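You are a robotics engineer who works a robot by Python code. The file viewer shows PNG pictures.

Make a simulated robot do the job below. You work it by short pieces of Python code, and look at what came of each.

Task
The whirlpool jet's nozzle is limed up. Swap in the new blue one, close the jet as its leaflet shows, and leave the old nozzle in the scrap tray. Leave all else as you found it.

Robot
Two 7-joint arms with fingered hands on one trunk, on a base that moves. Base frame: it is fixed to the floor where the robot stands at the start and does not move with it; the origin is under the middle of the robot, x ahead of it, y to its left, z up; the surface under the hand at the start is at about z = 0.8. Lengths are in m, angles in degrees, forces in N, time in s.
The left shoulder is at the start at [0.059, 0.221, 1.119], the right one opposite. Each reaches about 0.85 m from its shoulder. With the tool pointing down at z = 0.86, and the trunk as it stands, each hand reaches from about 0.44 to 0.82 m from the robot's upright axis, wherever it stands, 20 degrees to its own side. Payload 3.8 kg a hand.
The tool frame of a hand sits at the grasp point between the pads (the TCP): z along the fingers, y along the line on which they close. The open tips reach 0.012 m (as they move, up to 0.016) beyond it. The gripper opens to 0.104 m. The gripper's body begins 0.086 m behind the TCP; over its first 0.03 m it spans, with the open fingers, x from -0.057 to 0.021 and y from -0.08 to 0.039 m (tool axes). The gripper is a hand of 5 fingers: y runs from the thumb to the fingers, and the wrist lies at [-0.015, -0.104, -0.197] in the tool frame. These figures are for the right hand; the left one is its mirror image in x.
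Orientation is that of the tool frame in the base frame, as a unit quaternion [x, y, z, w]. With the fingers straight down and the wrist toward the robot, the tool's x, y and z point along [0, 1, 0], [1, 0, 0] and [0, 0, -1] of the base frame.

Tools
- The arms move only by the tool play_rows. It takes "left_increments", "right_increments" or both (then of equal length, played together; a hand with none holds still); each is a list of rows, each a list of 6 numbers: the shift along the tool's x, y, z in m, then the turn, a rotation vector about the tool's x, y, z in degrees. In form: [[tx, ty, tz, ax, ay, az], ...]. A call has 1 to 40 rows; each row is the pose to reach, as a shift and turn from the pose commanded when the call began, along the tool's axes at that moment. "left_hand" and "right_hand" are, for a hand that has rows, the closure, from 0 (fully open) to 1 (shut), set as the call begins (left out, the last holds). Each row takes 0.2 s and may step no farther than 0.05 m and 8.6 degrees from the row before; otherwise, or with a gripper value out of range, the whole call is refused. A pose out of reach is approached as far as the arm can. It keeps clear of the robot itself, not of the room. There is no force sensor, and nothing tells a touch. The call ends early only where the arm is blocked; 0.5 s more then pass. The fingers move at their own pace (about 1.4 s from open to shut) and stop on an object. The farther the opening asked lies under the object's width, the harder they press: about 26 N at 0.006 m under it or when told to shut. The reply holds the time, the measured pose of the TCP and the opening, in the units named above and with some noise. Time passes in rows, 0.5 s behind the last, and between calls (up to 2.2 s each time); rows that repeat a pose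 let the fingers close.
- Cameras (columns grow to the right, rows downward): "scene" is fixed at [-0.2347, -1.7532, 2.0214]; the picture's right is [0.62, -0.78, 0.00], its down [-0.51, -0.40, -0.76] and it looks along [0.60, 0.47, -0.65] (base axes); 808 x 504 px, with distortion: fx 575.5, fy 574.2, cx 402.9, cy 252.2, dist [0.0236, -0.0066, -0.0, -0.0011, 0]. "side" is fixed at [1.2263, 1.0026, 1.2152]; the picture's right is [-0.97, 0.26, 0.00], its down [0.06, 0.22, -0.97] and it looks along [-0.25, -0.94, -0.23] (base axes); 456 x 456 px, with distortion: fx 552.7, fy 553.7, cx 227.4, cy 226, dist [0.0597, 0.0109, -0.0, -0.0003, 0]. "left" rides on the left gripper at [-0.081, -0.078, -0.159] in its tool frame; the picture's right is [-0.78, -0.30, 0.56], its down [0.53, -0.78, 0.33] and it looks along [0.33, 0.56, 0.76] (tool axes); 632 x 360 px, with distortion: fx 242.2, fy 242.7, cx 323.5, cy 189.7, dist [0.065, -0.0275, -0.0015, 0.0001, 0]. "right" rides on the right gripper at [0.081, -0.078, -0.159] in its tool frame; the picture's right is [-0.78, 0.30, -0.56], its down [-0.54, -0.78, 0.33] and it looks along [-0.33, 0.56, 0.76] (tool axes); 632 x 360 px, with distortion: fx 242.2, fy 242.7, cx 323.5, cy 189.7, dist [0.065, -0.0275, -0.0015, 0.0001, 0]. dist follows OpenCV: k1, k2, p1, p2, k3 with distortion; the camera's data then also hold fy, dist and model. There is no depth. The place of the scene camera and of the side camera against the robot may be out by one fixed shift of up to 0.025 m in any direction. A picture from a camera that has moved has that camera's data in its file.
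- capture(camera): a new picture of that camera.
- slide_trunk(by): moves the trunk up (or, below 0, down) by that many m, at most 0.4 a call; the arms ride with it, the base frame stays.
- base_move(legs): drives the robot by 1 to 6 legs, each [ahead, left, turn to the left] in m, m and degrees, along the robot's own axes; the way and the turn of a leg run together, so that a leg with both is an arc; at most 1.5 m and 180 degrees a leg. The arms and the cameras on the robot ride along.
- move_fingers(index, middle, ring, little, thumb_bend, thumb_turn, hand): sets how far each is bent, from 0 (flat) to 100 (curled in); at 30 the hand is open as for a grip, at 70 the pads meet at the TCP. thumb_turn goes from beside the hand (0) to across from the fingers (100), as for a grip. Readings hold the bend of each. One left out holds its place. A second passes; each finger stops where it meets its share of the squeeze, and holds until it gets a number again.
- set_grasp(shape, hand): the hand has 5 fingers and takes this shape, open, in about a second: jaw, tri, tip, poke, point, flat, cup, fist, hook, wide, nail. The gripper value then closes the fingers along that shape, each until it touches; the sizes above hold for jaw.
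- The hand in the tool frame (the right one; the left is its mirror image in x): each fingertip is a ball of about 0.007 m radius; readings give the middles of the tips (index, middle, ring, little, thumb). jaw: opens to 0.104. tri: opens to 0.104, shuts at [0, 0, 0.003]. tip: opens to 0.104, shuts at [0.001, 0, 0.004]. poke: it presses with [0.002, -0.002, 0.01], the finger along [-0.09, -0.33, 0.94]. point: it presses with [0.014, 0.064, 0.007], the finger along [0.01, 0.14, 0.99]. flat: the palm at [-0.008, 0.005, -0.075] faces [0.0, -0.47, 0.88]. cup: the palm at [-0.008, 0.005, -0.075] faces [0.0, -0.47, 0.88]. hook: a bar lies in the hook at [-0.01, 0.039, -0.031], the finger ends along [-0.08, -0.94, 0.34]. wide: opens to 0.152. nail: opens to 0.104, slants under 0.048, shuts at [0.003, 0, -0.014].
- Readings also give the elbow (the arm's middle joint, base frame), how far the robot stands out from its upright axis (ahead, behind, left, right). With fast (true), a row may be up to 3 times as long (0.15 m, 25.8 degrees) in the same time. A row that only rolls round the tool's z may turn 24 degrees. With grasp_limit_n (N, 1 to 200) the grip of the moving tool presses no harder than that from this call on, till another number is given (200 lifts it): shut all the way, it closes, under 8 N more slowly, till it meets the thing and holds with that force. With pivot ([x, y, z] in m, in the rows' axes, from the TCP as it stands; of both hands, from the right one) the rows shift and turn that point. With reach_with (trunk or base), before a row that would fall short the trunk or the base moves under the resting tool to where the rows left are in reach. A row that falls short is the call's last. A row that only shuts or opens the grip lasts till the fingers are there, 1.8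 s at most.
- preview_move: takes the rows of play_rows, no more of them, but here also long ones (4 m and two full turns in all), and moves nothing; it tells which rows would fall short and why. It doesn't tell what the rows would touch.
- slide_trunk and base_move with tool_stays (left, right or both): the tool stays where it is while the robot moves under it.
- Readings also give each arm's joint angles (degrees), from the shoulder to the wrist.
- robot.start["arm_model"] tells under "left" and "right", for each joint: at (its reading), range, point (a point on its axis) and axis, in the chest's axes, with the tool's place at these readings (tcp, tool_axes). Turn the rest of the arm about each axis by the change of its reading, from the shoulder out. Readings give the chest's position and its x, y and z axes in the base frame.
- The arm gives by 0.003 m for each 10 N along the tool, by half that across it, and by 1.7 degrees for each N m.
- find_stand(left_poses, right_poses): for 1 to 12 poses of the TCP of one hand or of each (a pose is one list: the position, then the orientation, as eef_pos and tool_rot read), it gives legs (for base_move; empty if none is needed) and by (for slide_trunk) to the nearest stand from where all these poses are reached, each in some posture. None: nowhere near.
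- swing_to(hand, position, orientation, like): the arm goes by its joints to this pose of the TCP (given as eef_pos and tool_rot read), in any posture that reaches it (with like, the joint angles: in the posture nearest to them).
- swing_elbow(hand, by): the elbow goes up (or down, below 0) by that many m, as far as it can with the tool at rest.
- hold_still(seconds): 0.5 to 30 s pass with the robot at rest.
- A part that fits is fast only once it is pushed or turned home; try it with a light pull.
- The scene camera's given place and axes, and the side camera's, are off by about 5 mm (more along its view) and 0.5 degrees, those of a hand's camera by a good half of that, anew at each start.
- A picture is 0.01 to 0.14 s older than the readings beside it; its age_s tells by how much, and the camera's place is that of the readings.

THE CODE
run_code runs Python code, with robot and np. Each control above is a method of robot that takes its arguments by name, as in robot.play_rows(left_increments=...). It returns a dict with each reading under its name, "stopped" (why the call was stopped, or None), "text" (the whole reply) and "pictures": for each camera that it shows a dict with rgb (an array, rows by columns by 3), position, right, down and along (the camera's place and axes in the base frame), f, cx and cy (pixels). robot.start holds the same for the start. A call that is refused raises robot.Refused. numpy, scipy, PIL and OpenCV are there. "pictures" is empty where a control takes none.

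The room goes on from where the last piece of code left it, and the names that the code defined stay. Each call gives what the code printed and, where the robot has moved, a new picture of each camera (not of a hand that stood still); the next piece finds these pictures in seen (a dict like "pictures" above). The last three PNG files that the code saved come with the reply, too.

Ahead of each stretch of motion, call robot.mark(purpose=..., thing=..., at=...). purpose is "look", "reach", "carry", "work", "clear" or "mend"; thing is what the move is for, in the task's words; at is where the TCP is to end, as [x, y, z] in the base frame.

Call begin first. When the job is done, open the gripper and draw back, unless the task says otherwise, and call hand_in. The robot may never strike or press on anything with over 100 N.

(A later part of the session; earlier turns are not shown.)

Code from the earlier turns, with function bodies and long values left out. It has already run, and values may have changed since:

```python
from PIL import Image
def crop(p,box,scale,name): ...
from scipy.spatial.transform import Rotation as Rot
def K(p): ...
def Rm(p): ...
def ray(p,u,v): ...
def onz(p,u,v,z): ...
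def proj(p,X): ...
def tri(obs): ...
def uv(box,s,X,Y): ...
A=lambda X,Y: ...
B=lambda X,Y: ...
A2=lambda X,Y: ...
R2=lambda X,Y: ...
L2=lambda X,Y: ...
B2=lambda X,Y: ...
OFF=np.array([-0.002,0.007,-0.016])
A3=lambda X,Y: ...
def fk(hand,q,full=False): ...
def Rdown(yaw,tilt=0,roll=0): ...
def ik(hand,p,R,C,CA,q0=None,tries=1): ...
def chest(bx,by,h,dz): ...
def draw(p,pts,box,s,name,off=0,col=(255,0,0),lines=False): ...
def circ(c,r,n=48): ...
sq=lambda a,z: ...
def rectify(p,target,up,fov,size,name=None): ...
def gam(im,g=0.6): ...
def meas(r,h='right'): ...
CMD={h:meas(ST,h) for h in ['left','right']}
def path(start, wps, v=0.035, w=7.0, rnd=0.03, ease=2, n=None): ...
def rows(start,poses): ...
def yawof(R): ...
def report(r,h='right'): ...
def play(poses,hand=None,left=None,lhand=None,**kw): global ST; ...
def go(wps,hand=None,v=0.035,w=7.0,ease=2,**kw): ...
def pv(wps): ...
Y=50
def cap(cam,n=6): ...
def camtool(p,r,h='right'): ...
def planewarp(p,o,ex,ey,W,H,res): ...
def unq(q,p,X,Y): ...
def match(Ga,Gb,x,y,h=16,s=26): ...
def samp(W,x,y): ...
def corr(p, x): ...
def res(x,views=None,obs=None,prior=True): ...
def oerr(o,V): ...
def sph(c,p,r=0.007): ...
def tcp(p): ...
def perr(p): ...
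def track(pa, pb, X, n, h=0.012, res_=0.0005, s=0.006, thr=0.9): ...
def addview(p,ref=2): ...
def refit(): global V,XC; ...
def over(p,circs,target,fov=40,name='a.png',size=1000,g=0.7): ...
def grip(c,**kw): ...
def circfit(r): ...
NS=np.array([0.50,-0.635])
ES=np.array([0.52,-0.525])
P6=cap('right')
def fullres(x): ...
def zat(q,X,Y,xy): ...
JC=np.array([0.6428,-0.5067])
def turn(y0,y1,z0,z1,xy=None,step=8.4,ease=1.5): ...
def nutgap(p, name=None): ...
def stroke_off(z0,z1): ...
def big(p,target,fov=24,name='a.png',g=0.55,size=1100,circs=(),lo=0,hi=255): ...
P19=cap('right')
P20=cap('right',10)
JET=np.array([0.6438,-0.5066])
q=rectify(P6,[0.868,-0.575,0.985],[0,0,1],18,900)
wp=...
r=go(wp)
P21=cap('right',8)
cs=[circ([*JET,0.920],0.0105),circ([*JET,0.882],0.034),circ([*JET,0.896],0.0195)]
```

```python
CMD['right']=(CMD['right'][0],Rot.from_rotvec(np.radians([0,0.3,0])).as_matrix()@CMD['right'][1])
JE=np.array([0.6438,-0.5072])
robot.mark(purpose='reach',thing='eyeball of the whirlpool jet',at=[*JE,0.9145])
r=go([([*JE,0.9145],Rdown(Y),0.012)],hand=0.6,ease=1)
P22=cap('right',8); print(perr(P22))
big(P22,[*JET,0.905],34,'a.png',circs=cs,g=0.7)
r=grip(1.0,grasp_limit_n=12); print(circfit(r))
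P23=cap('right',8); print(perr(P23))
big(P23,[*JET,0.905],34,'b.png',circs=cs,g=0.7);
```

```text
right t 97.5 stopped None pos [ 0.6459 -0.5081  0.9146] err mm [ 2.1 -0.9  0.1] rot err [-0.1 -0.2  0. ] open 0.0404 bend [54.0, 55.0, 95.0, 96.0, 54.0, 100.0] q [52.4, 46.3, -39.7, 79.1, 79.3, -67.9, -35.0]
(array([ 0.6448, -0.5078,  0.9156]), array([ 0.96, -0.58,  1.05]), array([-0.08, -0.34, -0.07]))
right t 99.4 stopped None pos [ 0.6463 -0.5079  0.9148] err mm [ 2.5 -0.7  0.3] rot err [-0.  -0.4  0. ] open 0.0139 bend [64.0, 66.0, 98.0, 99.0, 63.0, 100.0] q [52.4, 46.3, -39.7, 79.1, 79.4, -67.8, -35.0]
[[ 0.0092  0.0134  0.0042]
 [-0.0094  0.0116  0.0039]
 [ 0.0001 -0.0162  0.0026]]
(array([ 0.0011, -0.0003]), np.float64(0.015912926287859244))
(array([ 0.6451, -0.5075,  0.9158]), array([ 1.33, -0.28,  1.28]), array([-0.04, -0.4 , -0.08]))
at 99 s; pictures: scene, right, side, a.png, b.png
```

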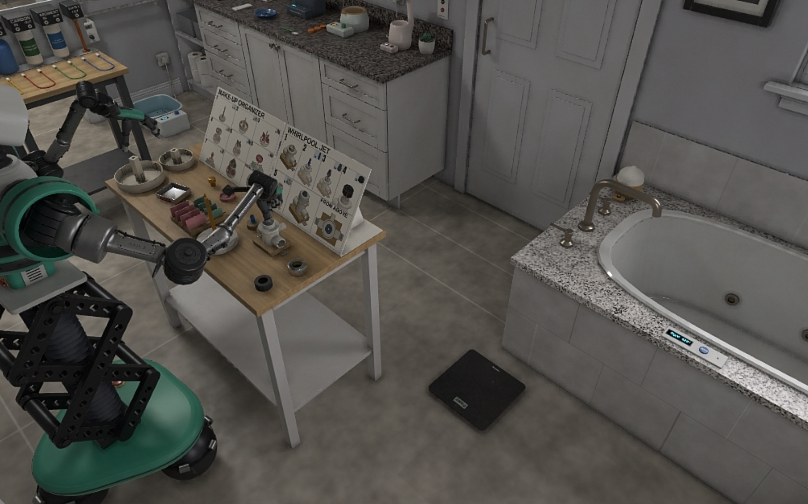

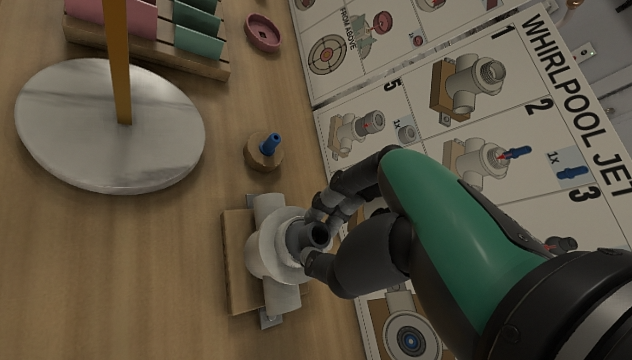

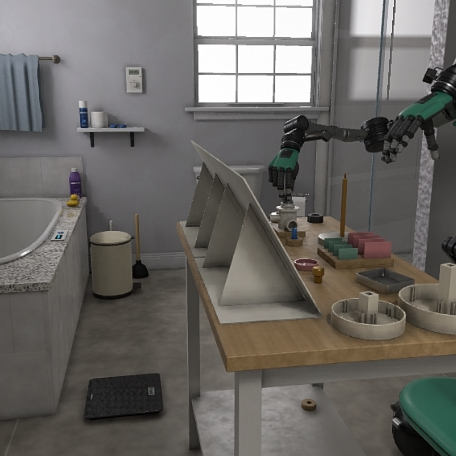

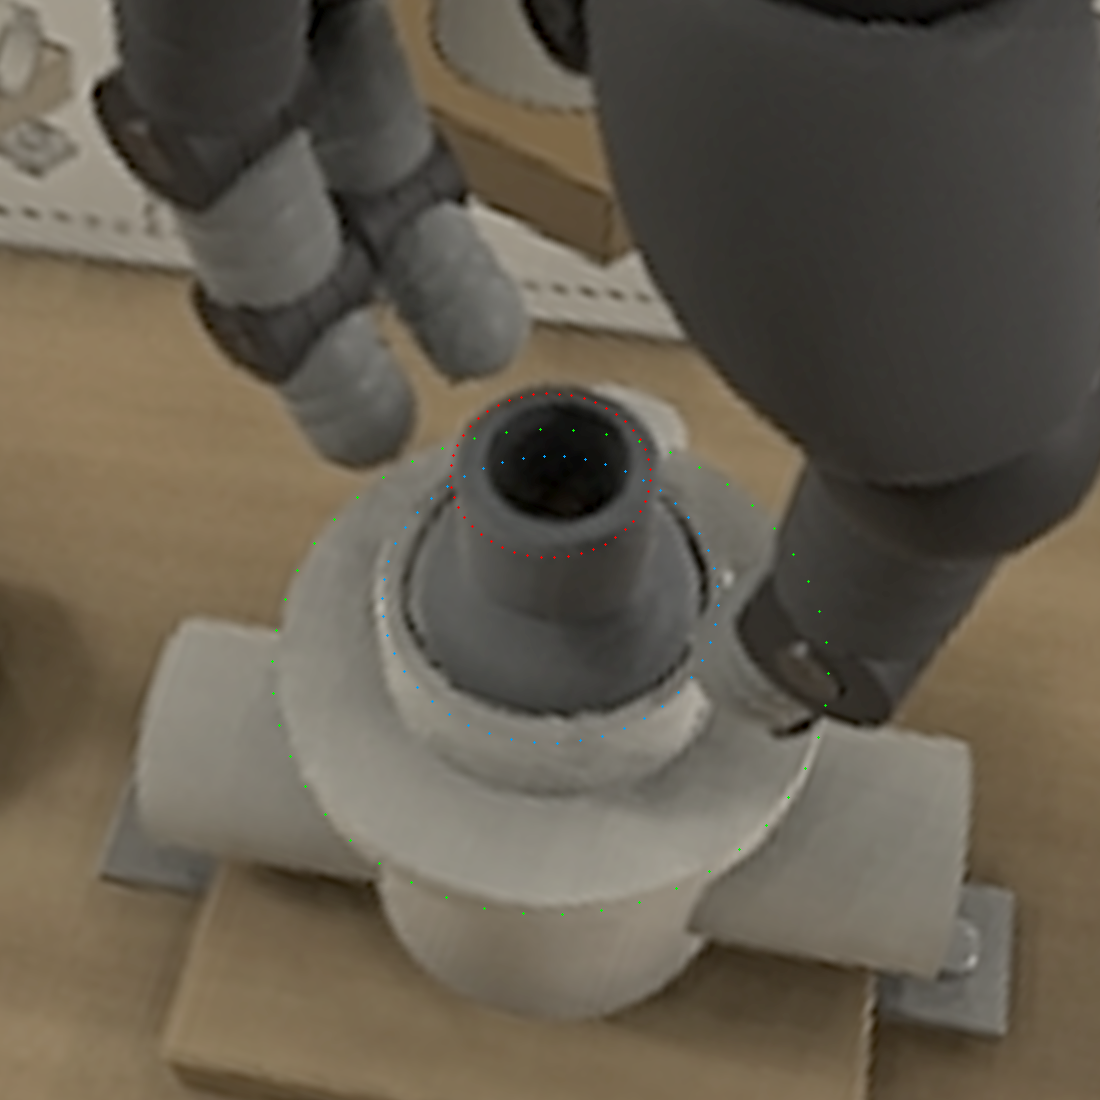

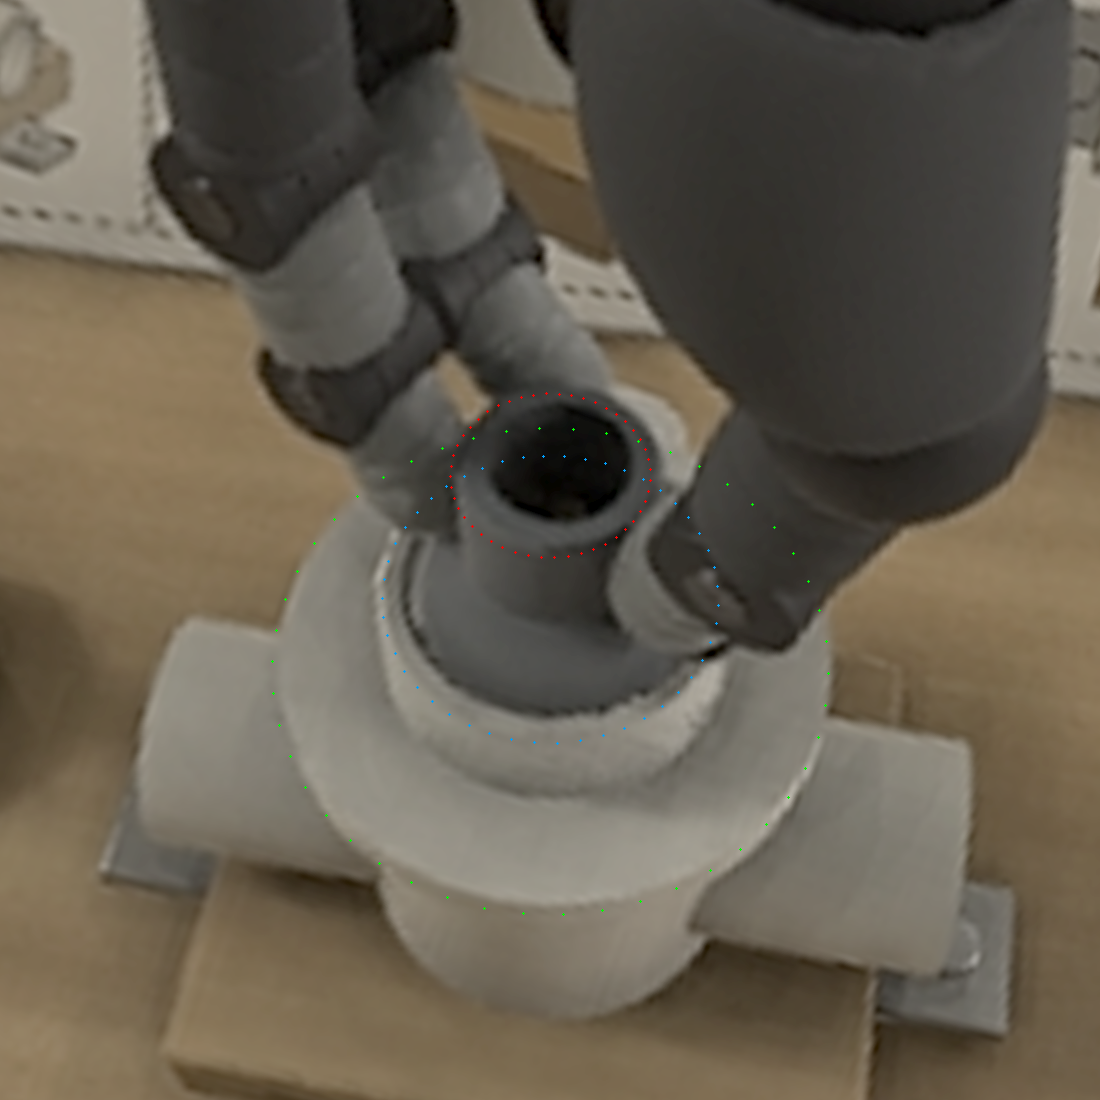

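```python
CMD['right']=(CMD['right'][0],Rot.from_rotvec(np.radians([0,-0.3,0])).as_matrix()@CMD['right'][1])
robot.mark(purpose='carry',thing='eyeball of the whirlpool jet',at=[*ES,0.838])
r=go([([*JE,0.935],Rdown(Y),0.008),([*JE,0.965],Rdown(Y),0.015)],ease=1); print(np.array(r['right_fingertips'])[[0,1,4]],circfit(r))
P24=cap('right',8); print(perr(P24))
big(P24,[*JET,0.92],34,'a.png',g=0.7)
crop(cap('side'),(255,165,325,245),12,'c.png')
```

```text
right t 101.0 stopped None pos [ 0.6456 -0.5079  0.9647] err mm [ 1.8 -0.7 -0.3] rot err [0.3 0.  0. ] open 0.0144 bend [64.0, 67.0, 100.0, 100.0, 63.0, 100.0] q [57.2, 47.4, -39.6, 80.6, 81.0, -72.7, -31.9]
[[ 0.01    0.0136  0.0039]
 [-0.008   0.0115  0.003 ]
 [-0.0003 -0.0156  0.0018]] (array([ 0.0025, -0.0002]), np.float64(0.015683747967119122))
(array([ 0.6454, -0.5082,  0.9645]), array([ 1.62, -0.96, -0.48]), array([ 0.29, -0.04,  0.03]))
at 101 s; pictures: scene, right, side, a.png, c.png
```

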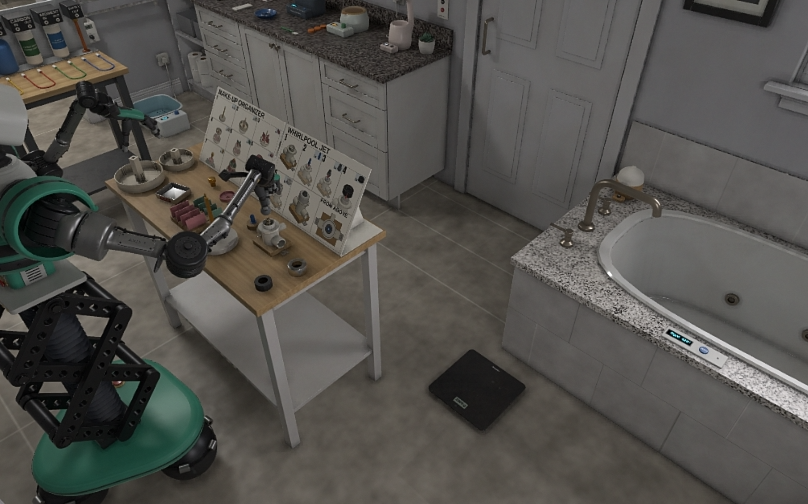

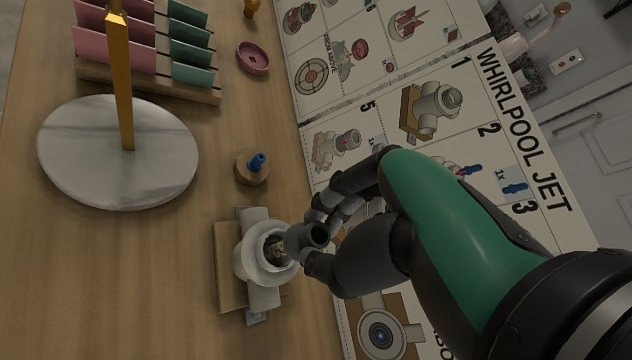

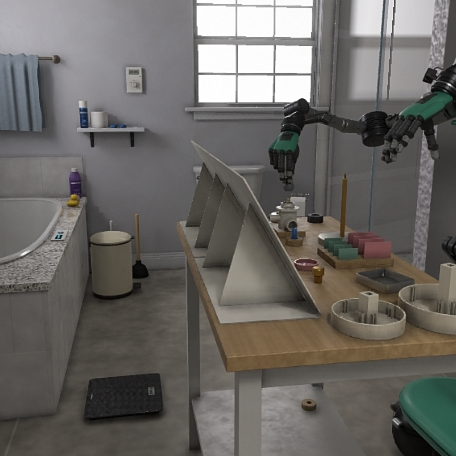

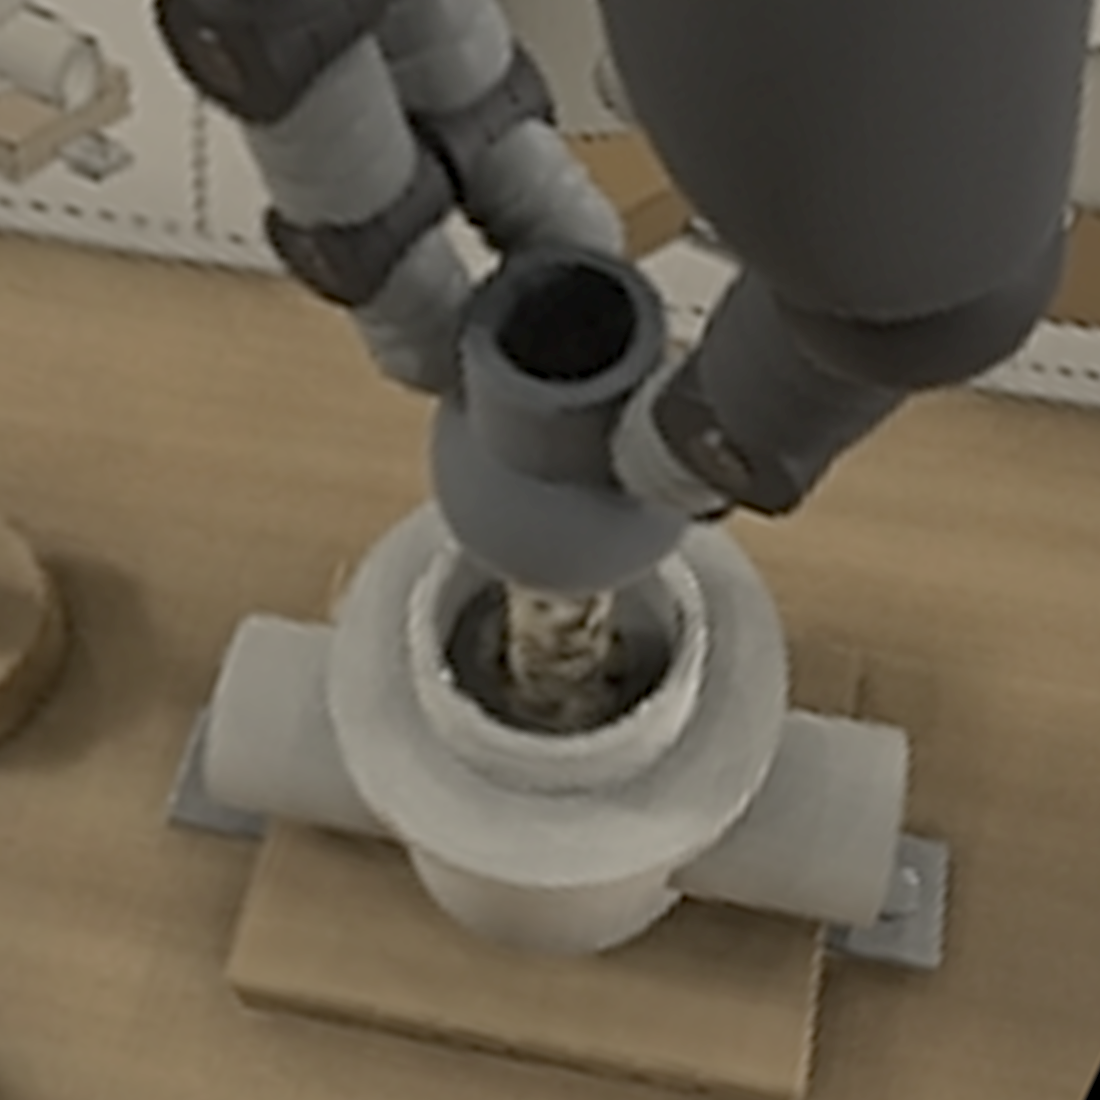

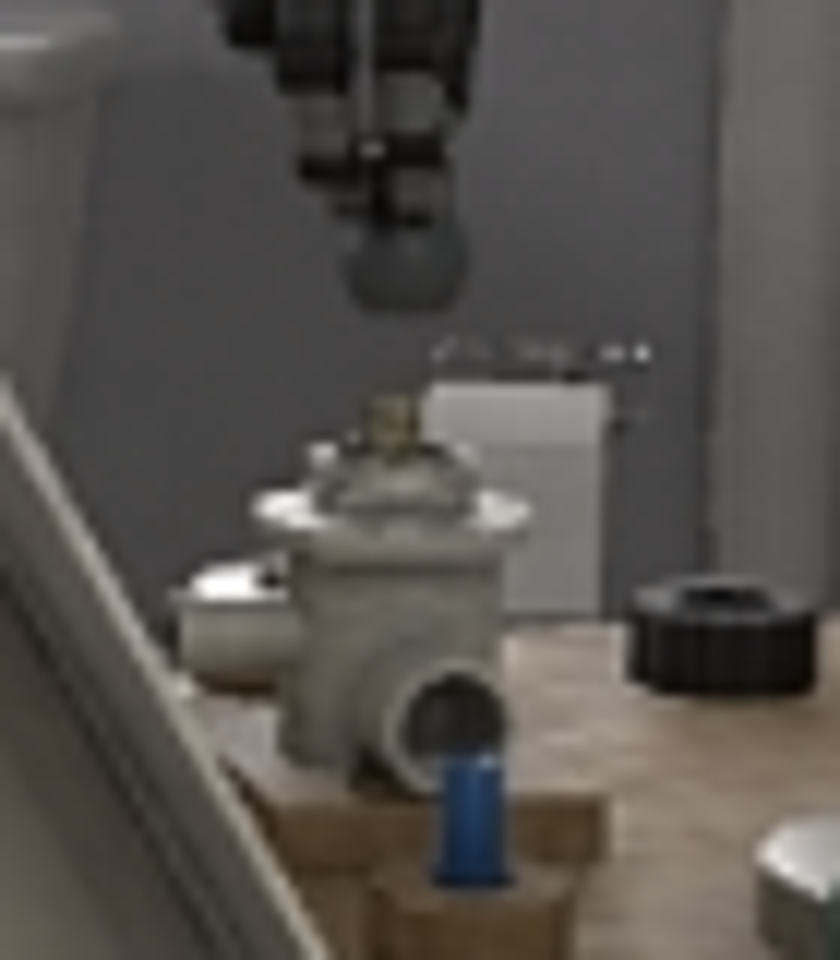

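```python
robot.mark(purpose='carry',thing='eyeball of the whirlpool jet',at=[*ES,0.8345])
wp=[([0.535,-0.523,0.955],Rdown(Y),0.04),([*ES,0.90],Rdown(Y),0.03),([*ES,0.846],Rdown(Y),0.025),([*ES,0.837],Rdown(Y),0.007)]
pv(wp)
r=go(wp); print(circfit(r))
P25=cap('right',8); print(perr(P25))
big(P25,[*ES,0.82],30,'a.png',g=0.7)
cs=[circ([*JET,0.910],0.007),circ([*JET,0.882],0.034),circ([*JET,0.896],0.0195)]
big(P25,[*JET,0.895],26,'b.png',circs=cs,g=0.7)
crop(cap('side',10),(300,195,360,255),15,'c.png')
```

```text
every row is in reach
right fingertips at the last pose, as now bent (base frame): [[0.522, -0.509, 0.833], [0.535, -0.521, 0.834], [0.538, -0.544, 0.903], [0.546, -0.553, 0.908], [0.511, -0.537, 0.835]]
right t 103.5 stopped None pos [ 0.5212 -0.525   0.8361] err mm [ 1.2  0.  -0.9] rot err [0.3 0.  0. ] open 0.0131 bend [64.0, 67.0, 100.0, 100.0, 63.0, 100.0] q [26.4, 67.0, -37.5, 103.1, 84.8, -48.7, -31.8]
(array([0.002 , 0.0002]), np.float64(0.01586784830729695))
(array([ 0.5206, -0.5237,  0.8373]), array([0.64, 1.28, 0.26]), array([ 0.31, -0.01,  0.01]))
at 103 s; pictures: scene, right, side, a.png, b.png, c.png
```

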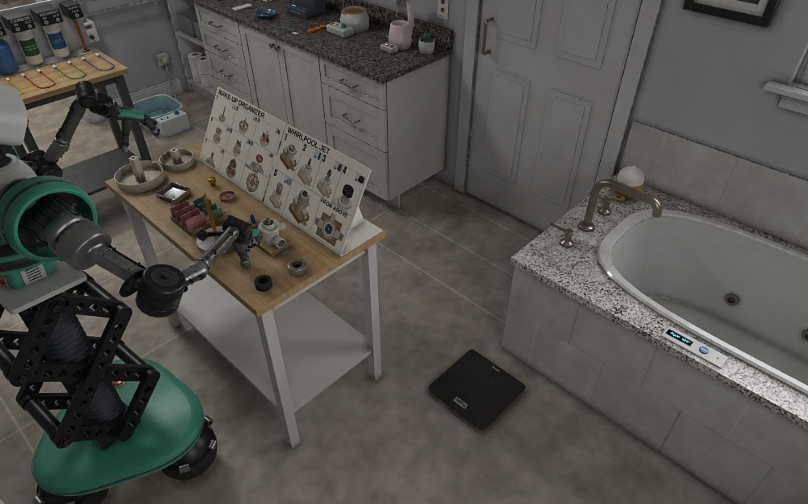

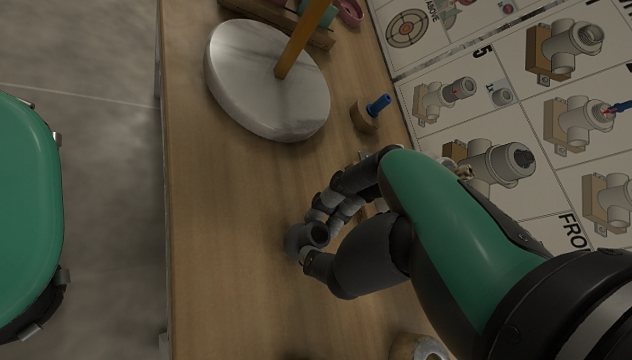

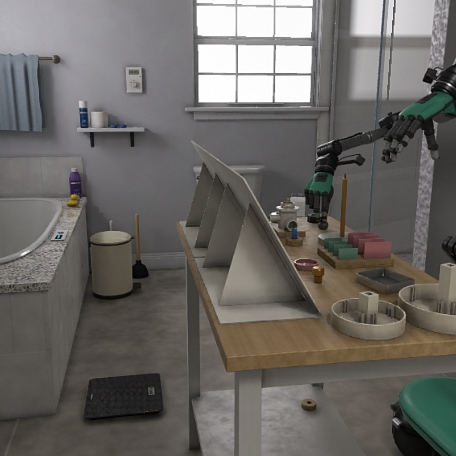

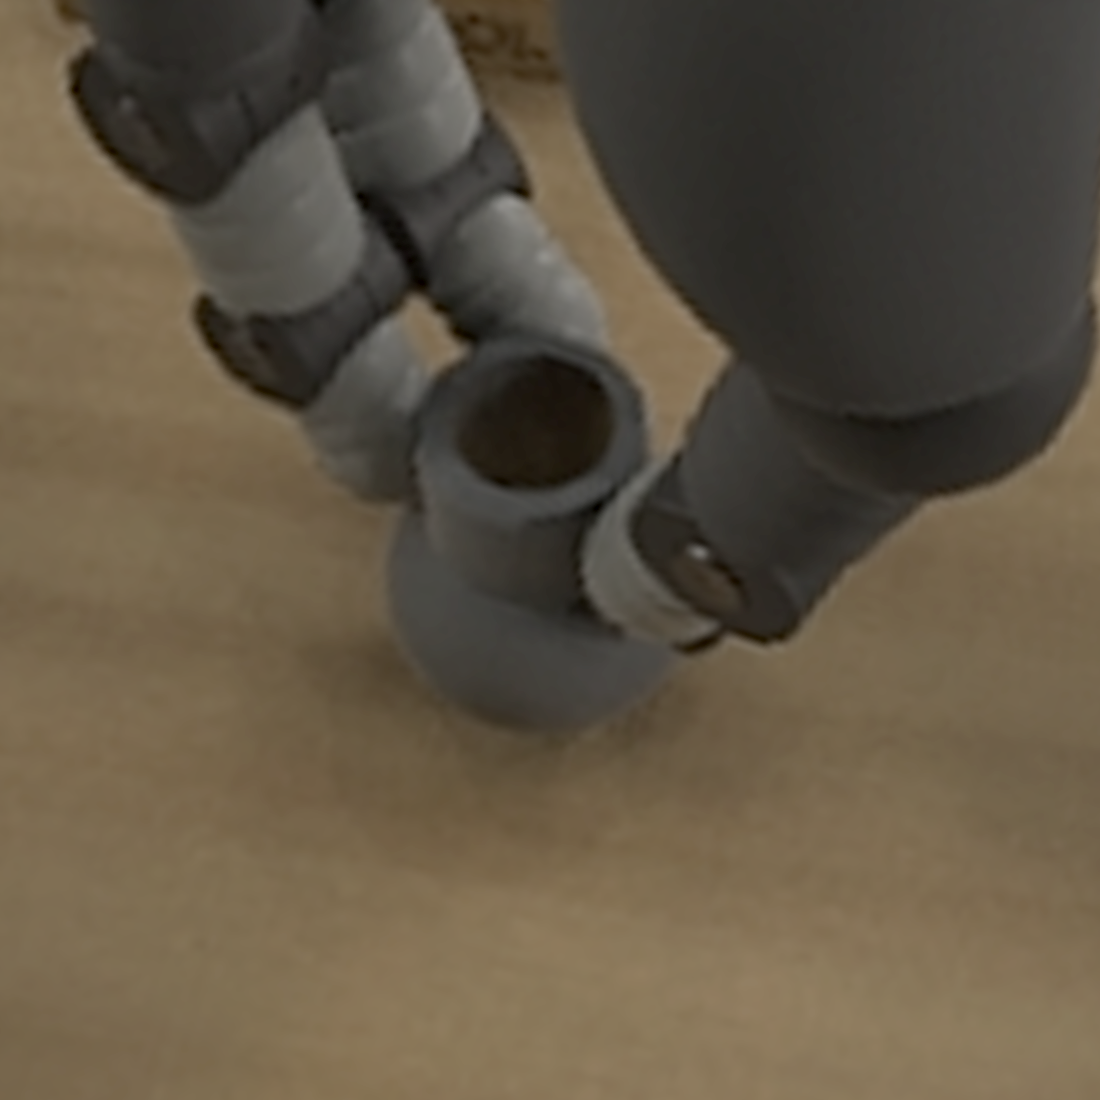

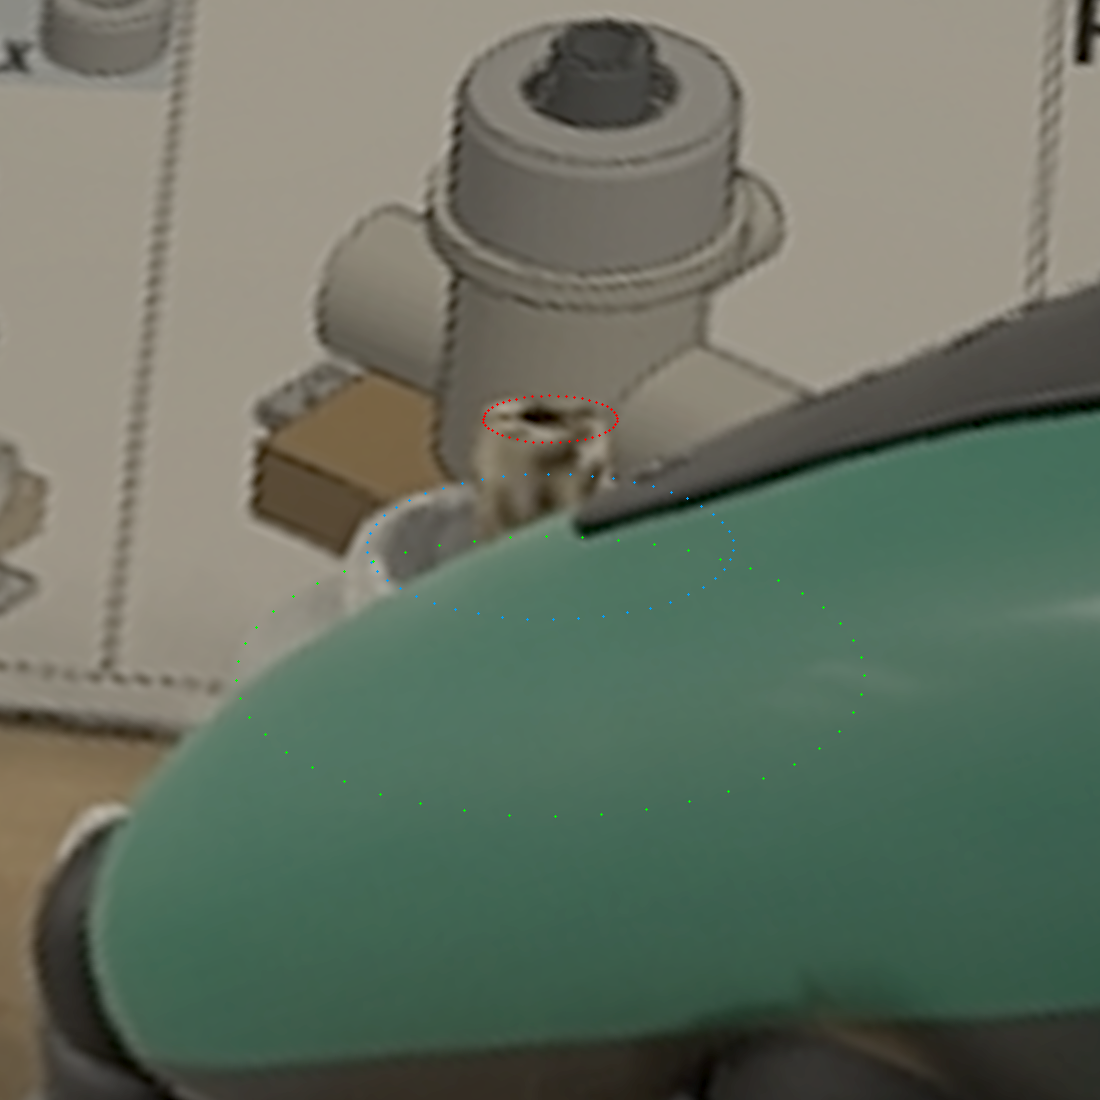

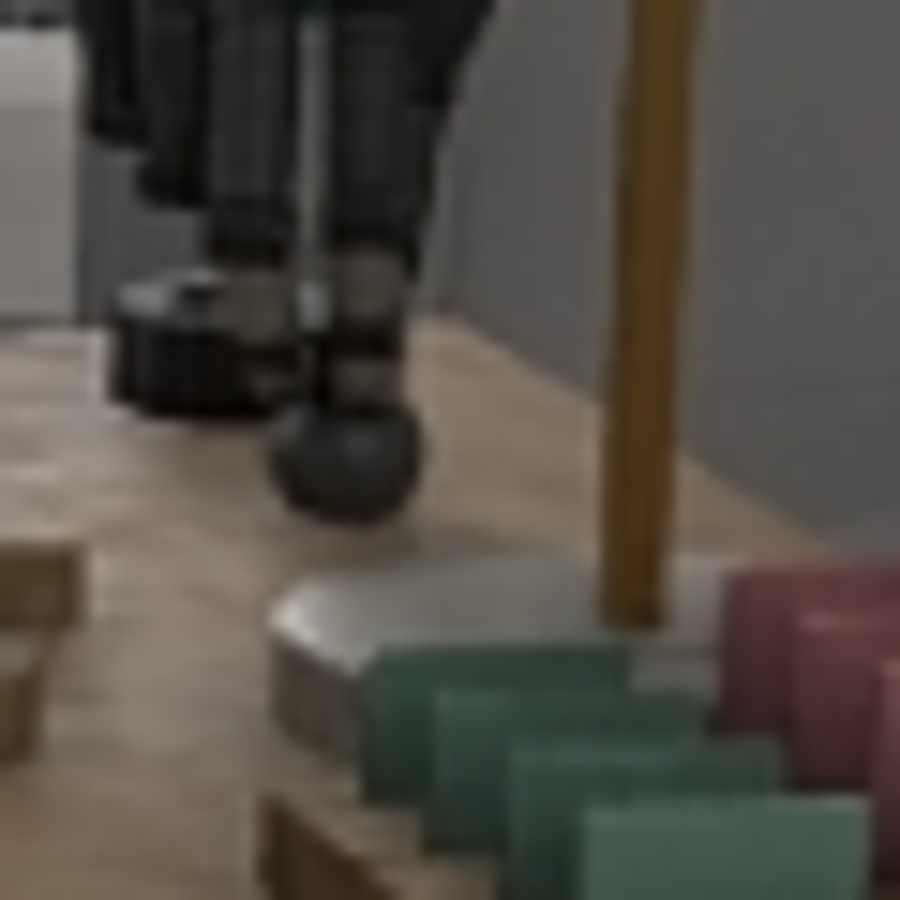

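```python
sdp=cap('side',10)
a=proj(sdp,np.array([0.498,-0.637+0.025,0.802])-OFF)[0]; b=proj(sdp,np.array([0.5206,-0.5237+0.011,0.802])-OFF)[0]
print((a+0.5-[300,195])*15,(b+0.5-[300,195])*15)
r=go([([*ES,0.8335],Rdown(Y),0.003)],ease=0)
P26=cap('right',8); print(perr(P26))
big(P26,[*ES,0.82],30,'a.png',g=0.7)
crop(cap('side',10),(300,195,360,255),15,'c.png')
```

```text
[217.7899 412.2302] [312.83   522.2049]
right t 104.1 stopped None pos [ 0.5207 -0.5237  0.8345] err mm [0.7 1.3 1. ] rot err [ 0.3 -0.1 -0.1] open 0.0129 bend [64.0, 67.0, 100.0, 100.0, 63.0, 100.0] q [26.2, 66.8, -37.6, 102.9, 84.5, -48.4, -31.9]
(array([ 0.5204, -0.5249,  0.8353]), array([0.38, 0.12, 1.82]), array([ 0.31, -0.09, -0.11]))
at 104 s; pictures: scene, side, a.png, c.png
```

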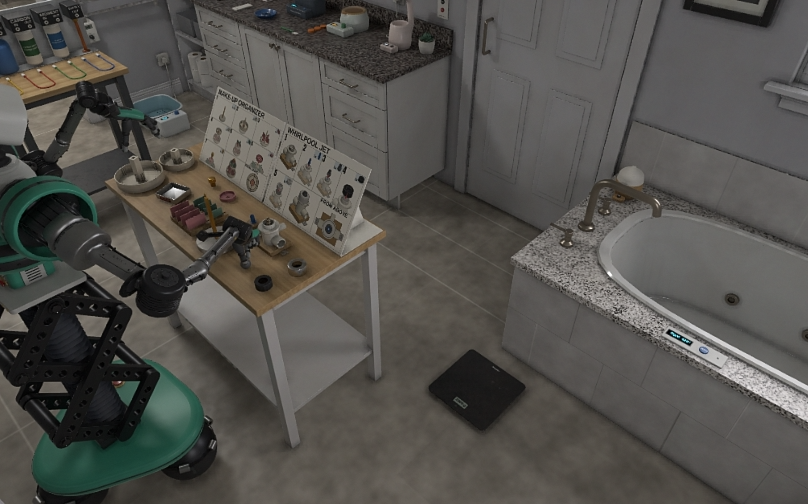

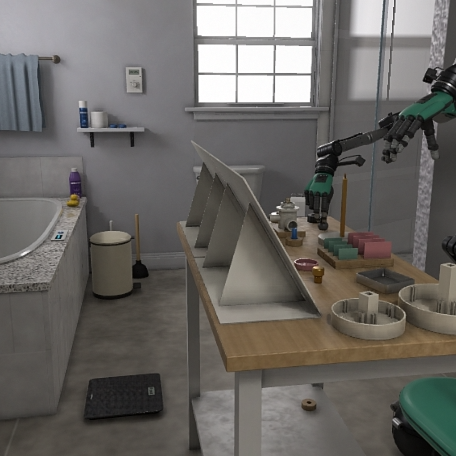

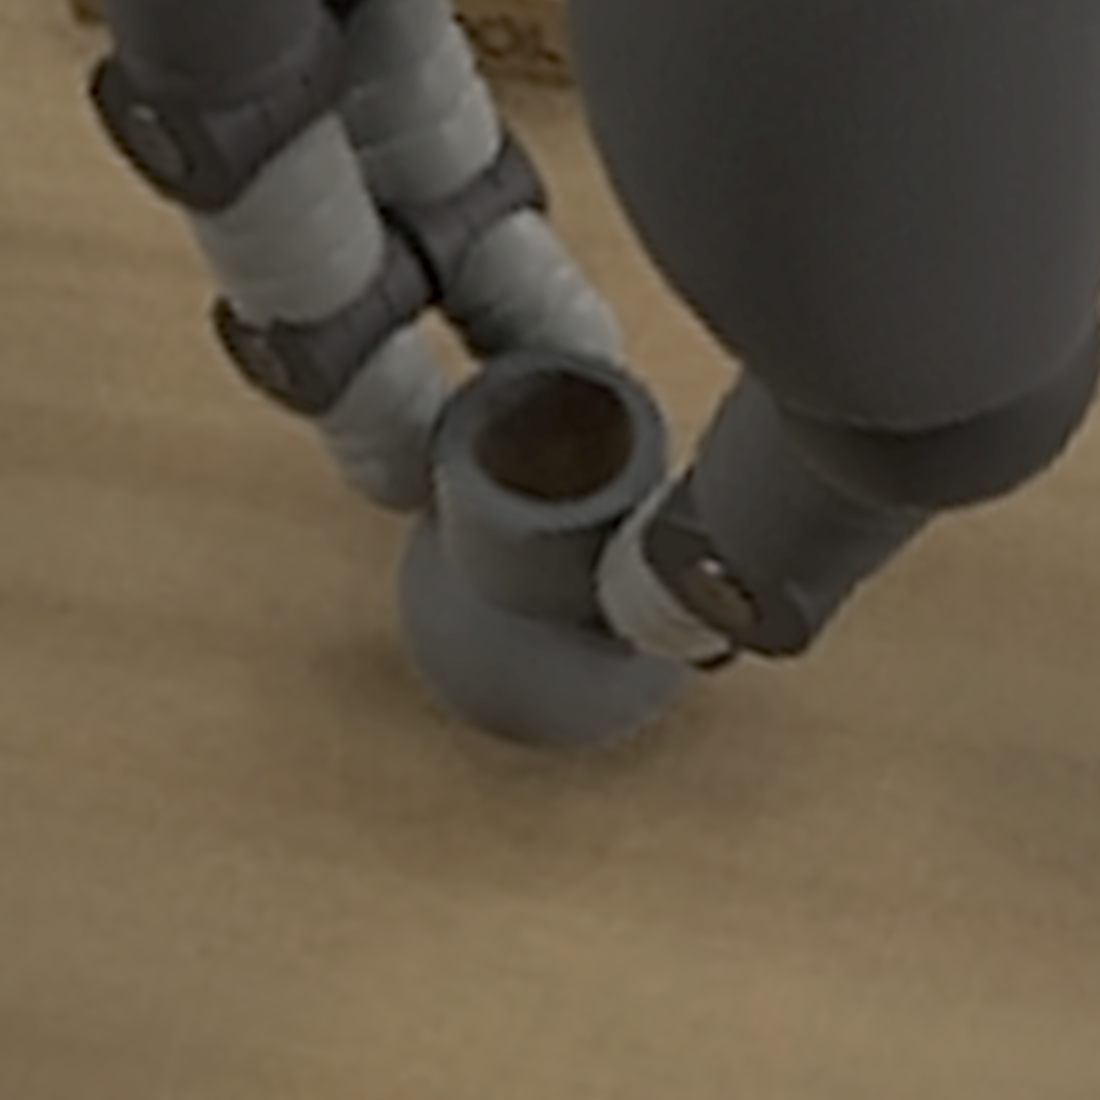

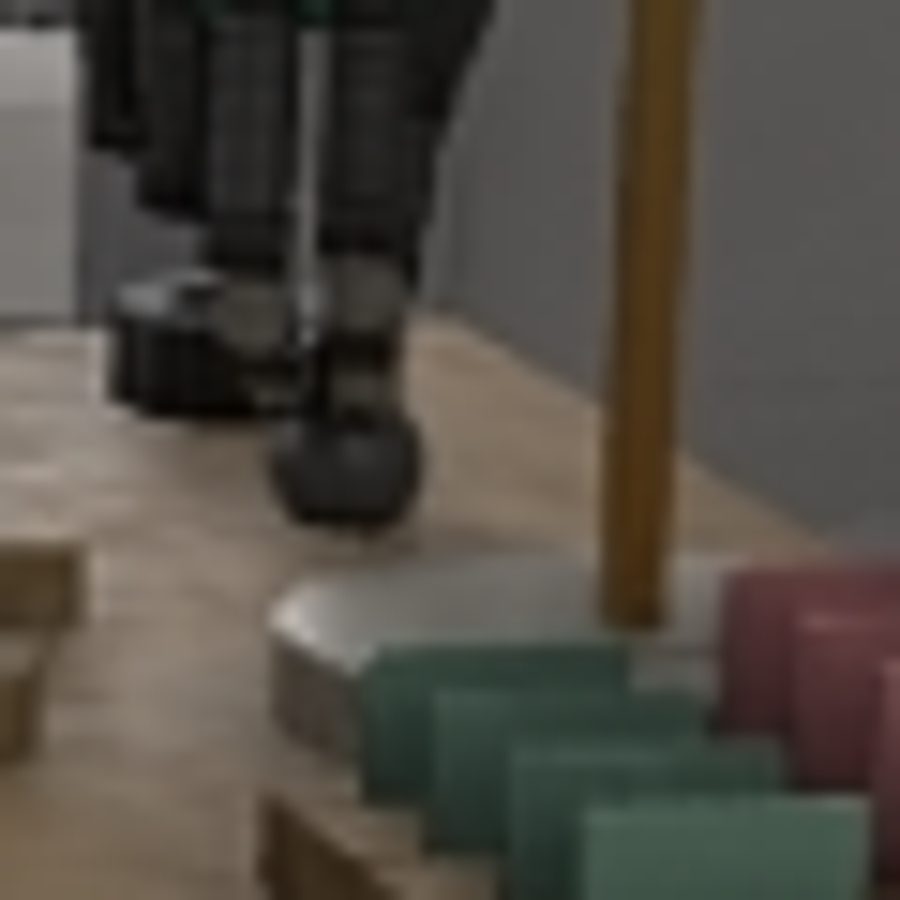

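```python
robot.mark(purpose='clear',thing='eyeball of the whirlpool jet',at=[*ES,0.88])
r=grip(0.58)
P27=cap('right',6); big(P27,[*ES,0.82],30,'b.png',g=0.7)
JN=np.array([0.6435,-0.5072])
robot.mark(purpose='reach',thing='old nozzle',at=[*JN,0.909])
wp=[([*ES,0.885],Rdown(Y),0.025),([0.56,-0.52,0.95],Rdown(Y),0.035),([*JN,0.95],Rdown(Y),0.035),([*JN,0.925],Rdown(Y),0.015)]
r=go(wp)
P28=cap('right',8); print(perr(P28),np.array(r['right_fingertips'])[[0,1,4]])
q28=big(P28,[*JET,0.90],26,'a.png',circs=cs,g=0.7)
crop(cap('side',10),(265,180,335,240),14,'c.png')
```

```text
right t 105.7 stopped None pos [ 0.5216 -0.5236  0.8327] err mm [ 1.6  1.4 -0.8] rot err [0.3 0.1 0. ] open 0.0445 bend [53.0, 53.0, 95.0, 96.0, 53.0, 100.0] q [26.2, 66.8, -37.7, 102.9, 84.5, -48.4, -31.9]
[[ 0.0089  0.0296  0.0037]
 [-0.0076  0.0291  0.0041]
 [-0.0003 -0.0306  0.0027]]
right t 108.4 stopped None pos [ 0.6448 -0.5077  0.9249] err mm [ 1.3 -0.5 -0.1] rot err [0.1 0.1 0.1] open 0.0445 bend [53.0, 53.0, 95.0, 96.0, 53.0, 100.0] q [53.1, 45.9, -39.3, 78.8, 79.4, -69.3, -34.6]
(array([ 0.6447, -0.5073,  0.9255]), array([ 1.17, -0.06,  0.46]), array([0.14, 0.08, 0.08])) [[ 0.0089  0.0296  0.0037]
 [-0.0076  0.0291  0.0041]
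 [-0.0003 -0.0306  0.0027]]
at 108 s; pictures: scene, right, side, b.png, a.png, c.png
```

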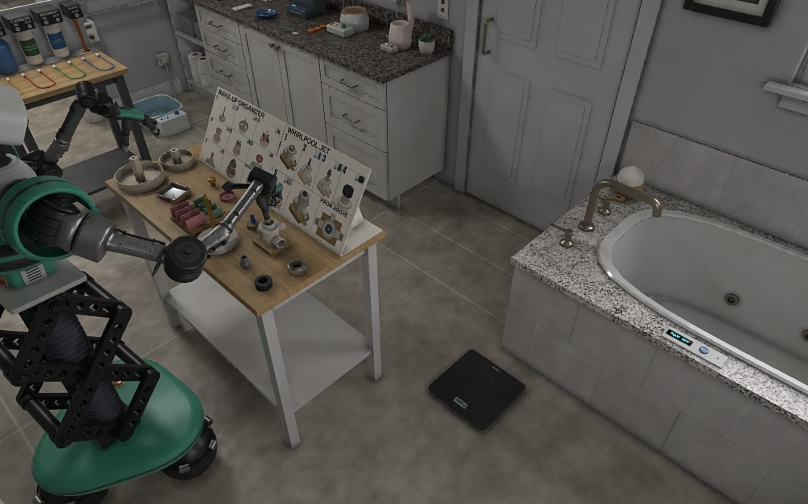

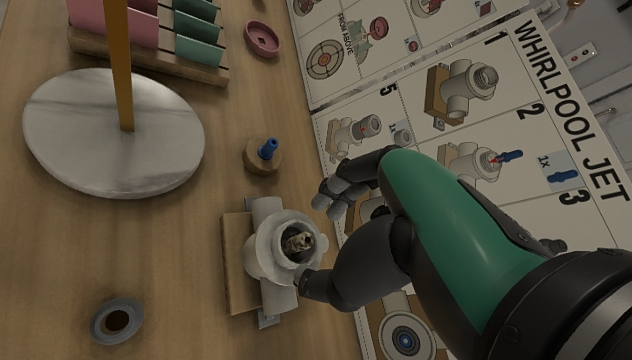

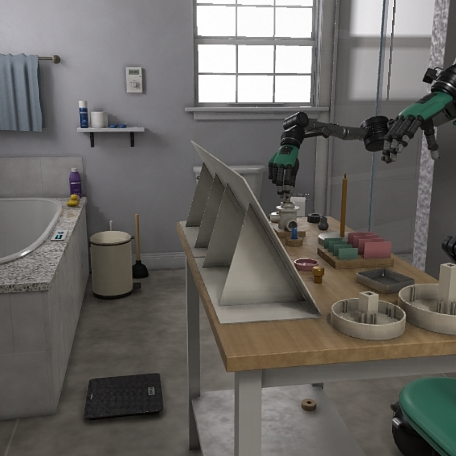

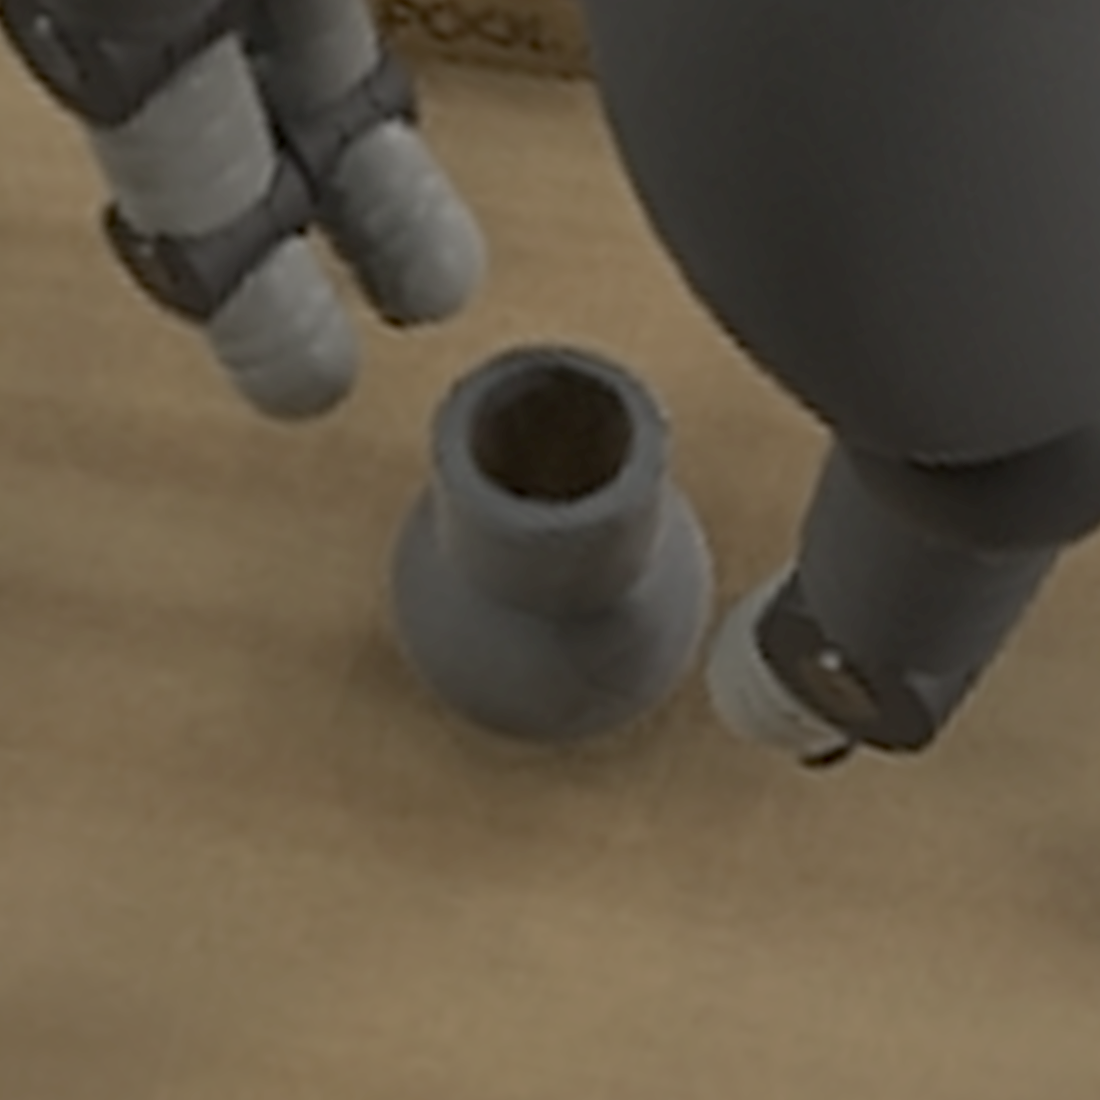

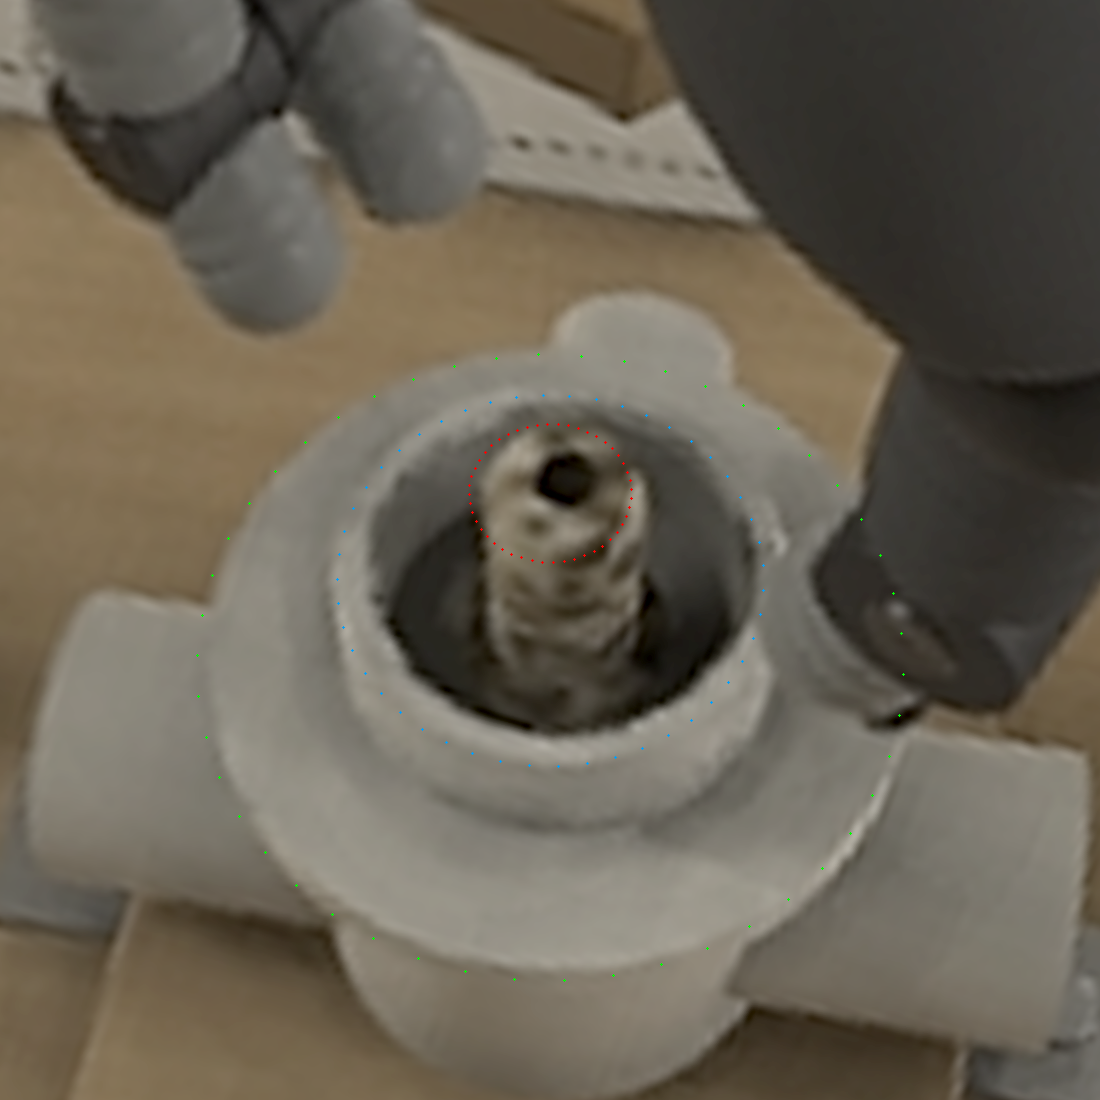

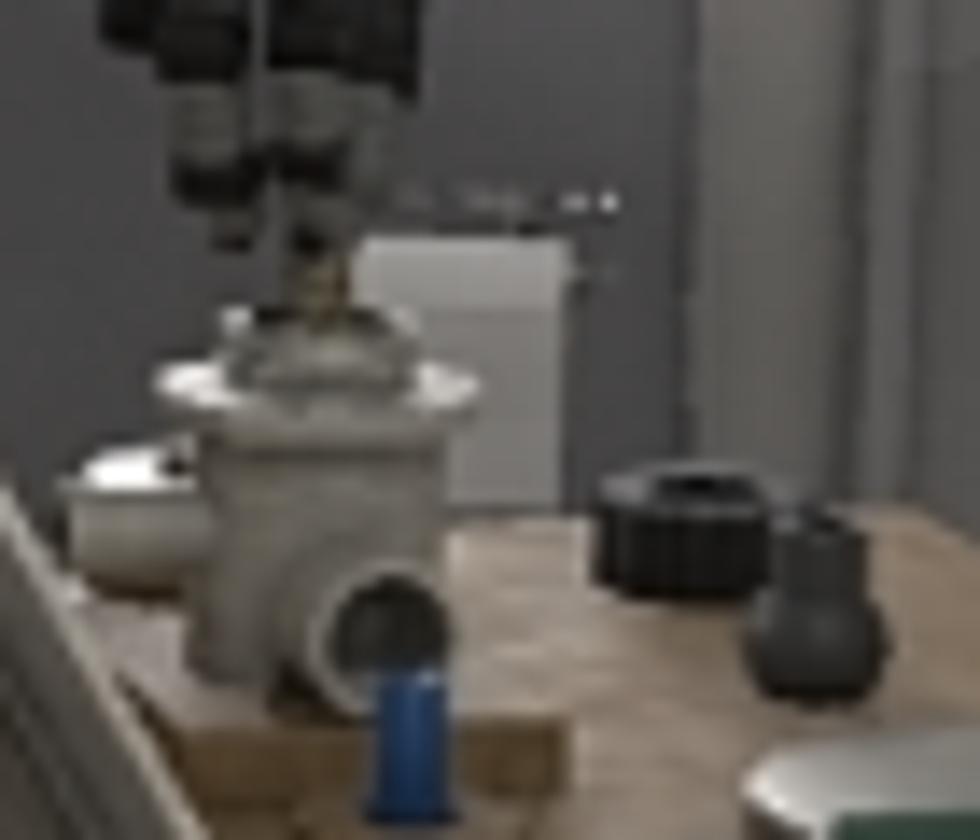

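```python
JN=np.array([0.6437,-0.5075])
r=go([([*JN,0.9075],Rdown(Y),0.008)],hand=0.68,ease=1)
P29=cap('right',8); print(perr(P29),np.array(r['right_fingertips'])[[0,1,4]])
q29=big(P29,[*JET,0.90],26,'a.png',circs=cs,g=0.7)
r=grip(1.0,grasp_limit_n=20); print(circfit(r))
P30=cap('right',8); print(perr(P30))
q30=big(P30,[*JET,0.90],26,'b.png',g=0.7)
crop(cap('side',10),(265,180,335,240),14,'c.png')
```

```text
right t 109.7 stopped None pos [ 0.6446 -0.508   0.906 ] err mm [ 0.9 -0.5 -1.5] rot err [0.1 0.2 0. ] open 0.0317 bend [58.0, 57.0, 95.0, 96.0, 59.0, 100.0] q [51.5, 45.5, -39.4, 77.9, 79.1, -67.6, -35.9]
(array([ 0.6445, -0.5063,  0.9078]), array([0.81, 1.16, 0.28]), array([0.1 , 0.07, 0.1 ])) [[ 0.0094  0.0235  0.0045]
 [-0.0078  0.0241  0.0036]
 [-0.0004 -0.0246  0.0029]]
right t 111.2 stopped None pos [ 0.6448 -0.5079  0.9063] err mm [ 1.1 -0.4 -1.2] rot err [0.  0.1 0. ] open 0.0023 bend [66.0, 69.0, 96.0, 97.0, 69.0, 100.0] q [51.5, 45.5, -39.4, 77.9, 79.1, -67.6, -35.9]
[[ 0.0097  0.0098  0.0051]
 [-0.0089  0.0095  0.0041]
 [ 0.     -0.009   0.0026]]
(array([0.0005, 0.0026]), np.float64(0.011648960450123402))
(array([ 0.6447, -0.5062,  0.908 ]), array([0.98, 1.26, 0.53]), array([0.09, 0.04, 0.11]))
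at 111 s; pictures: scene, right, side, a.png, b.png, c.png
```

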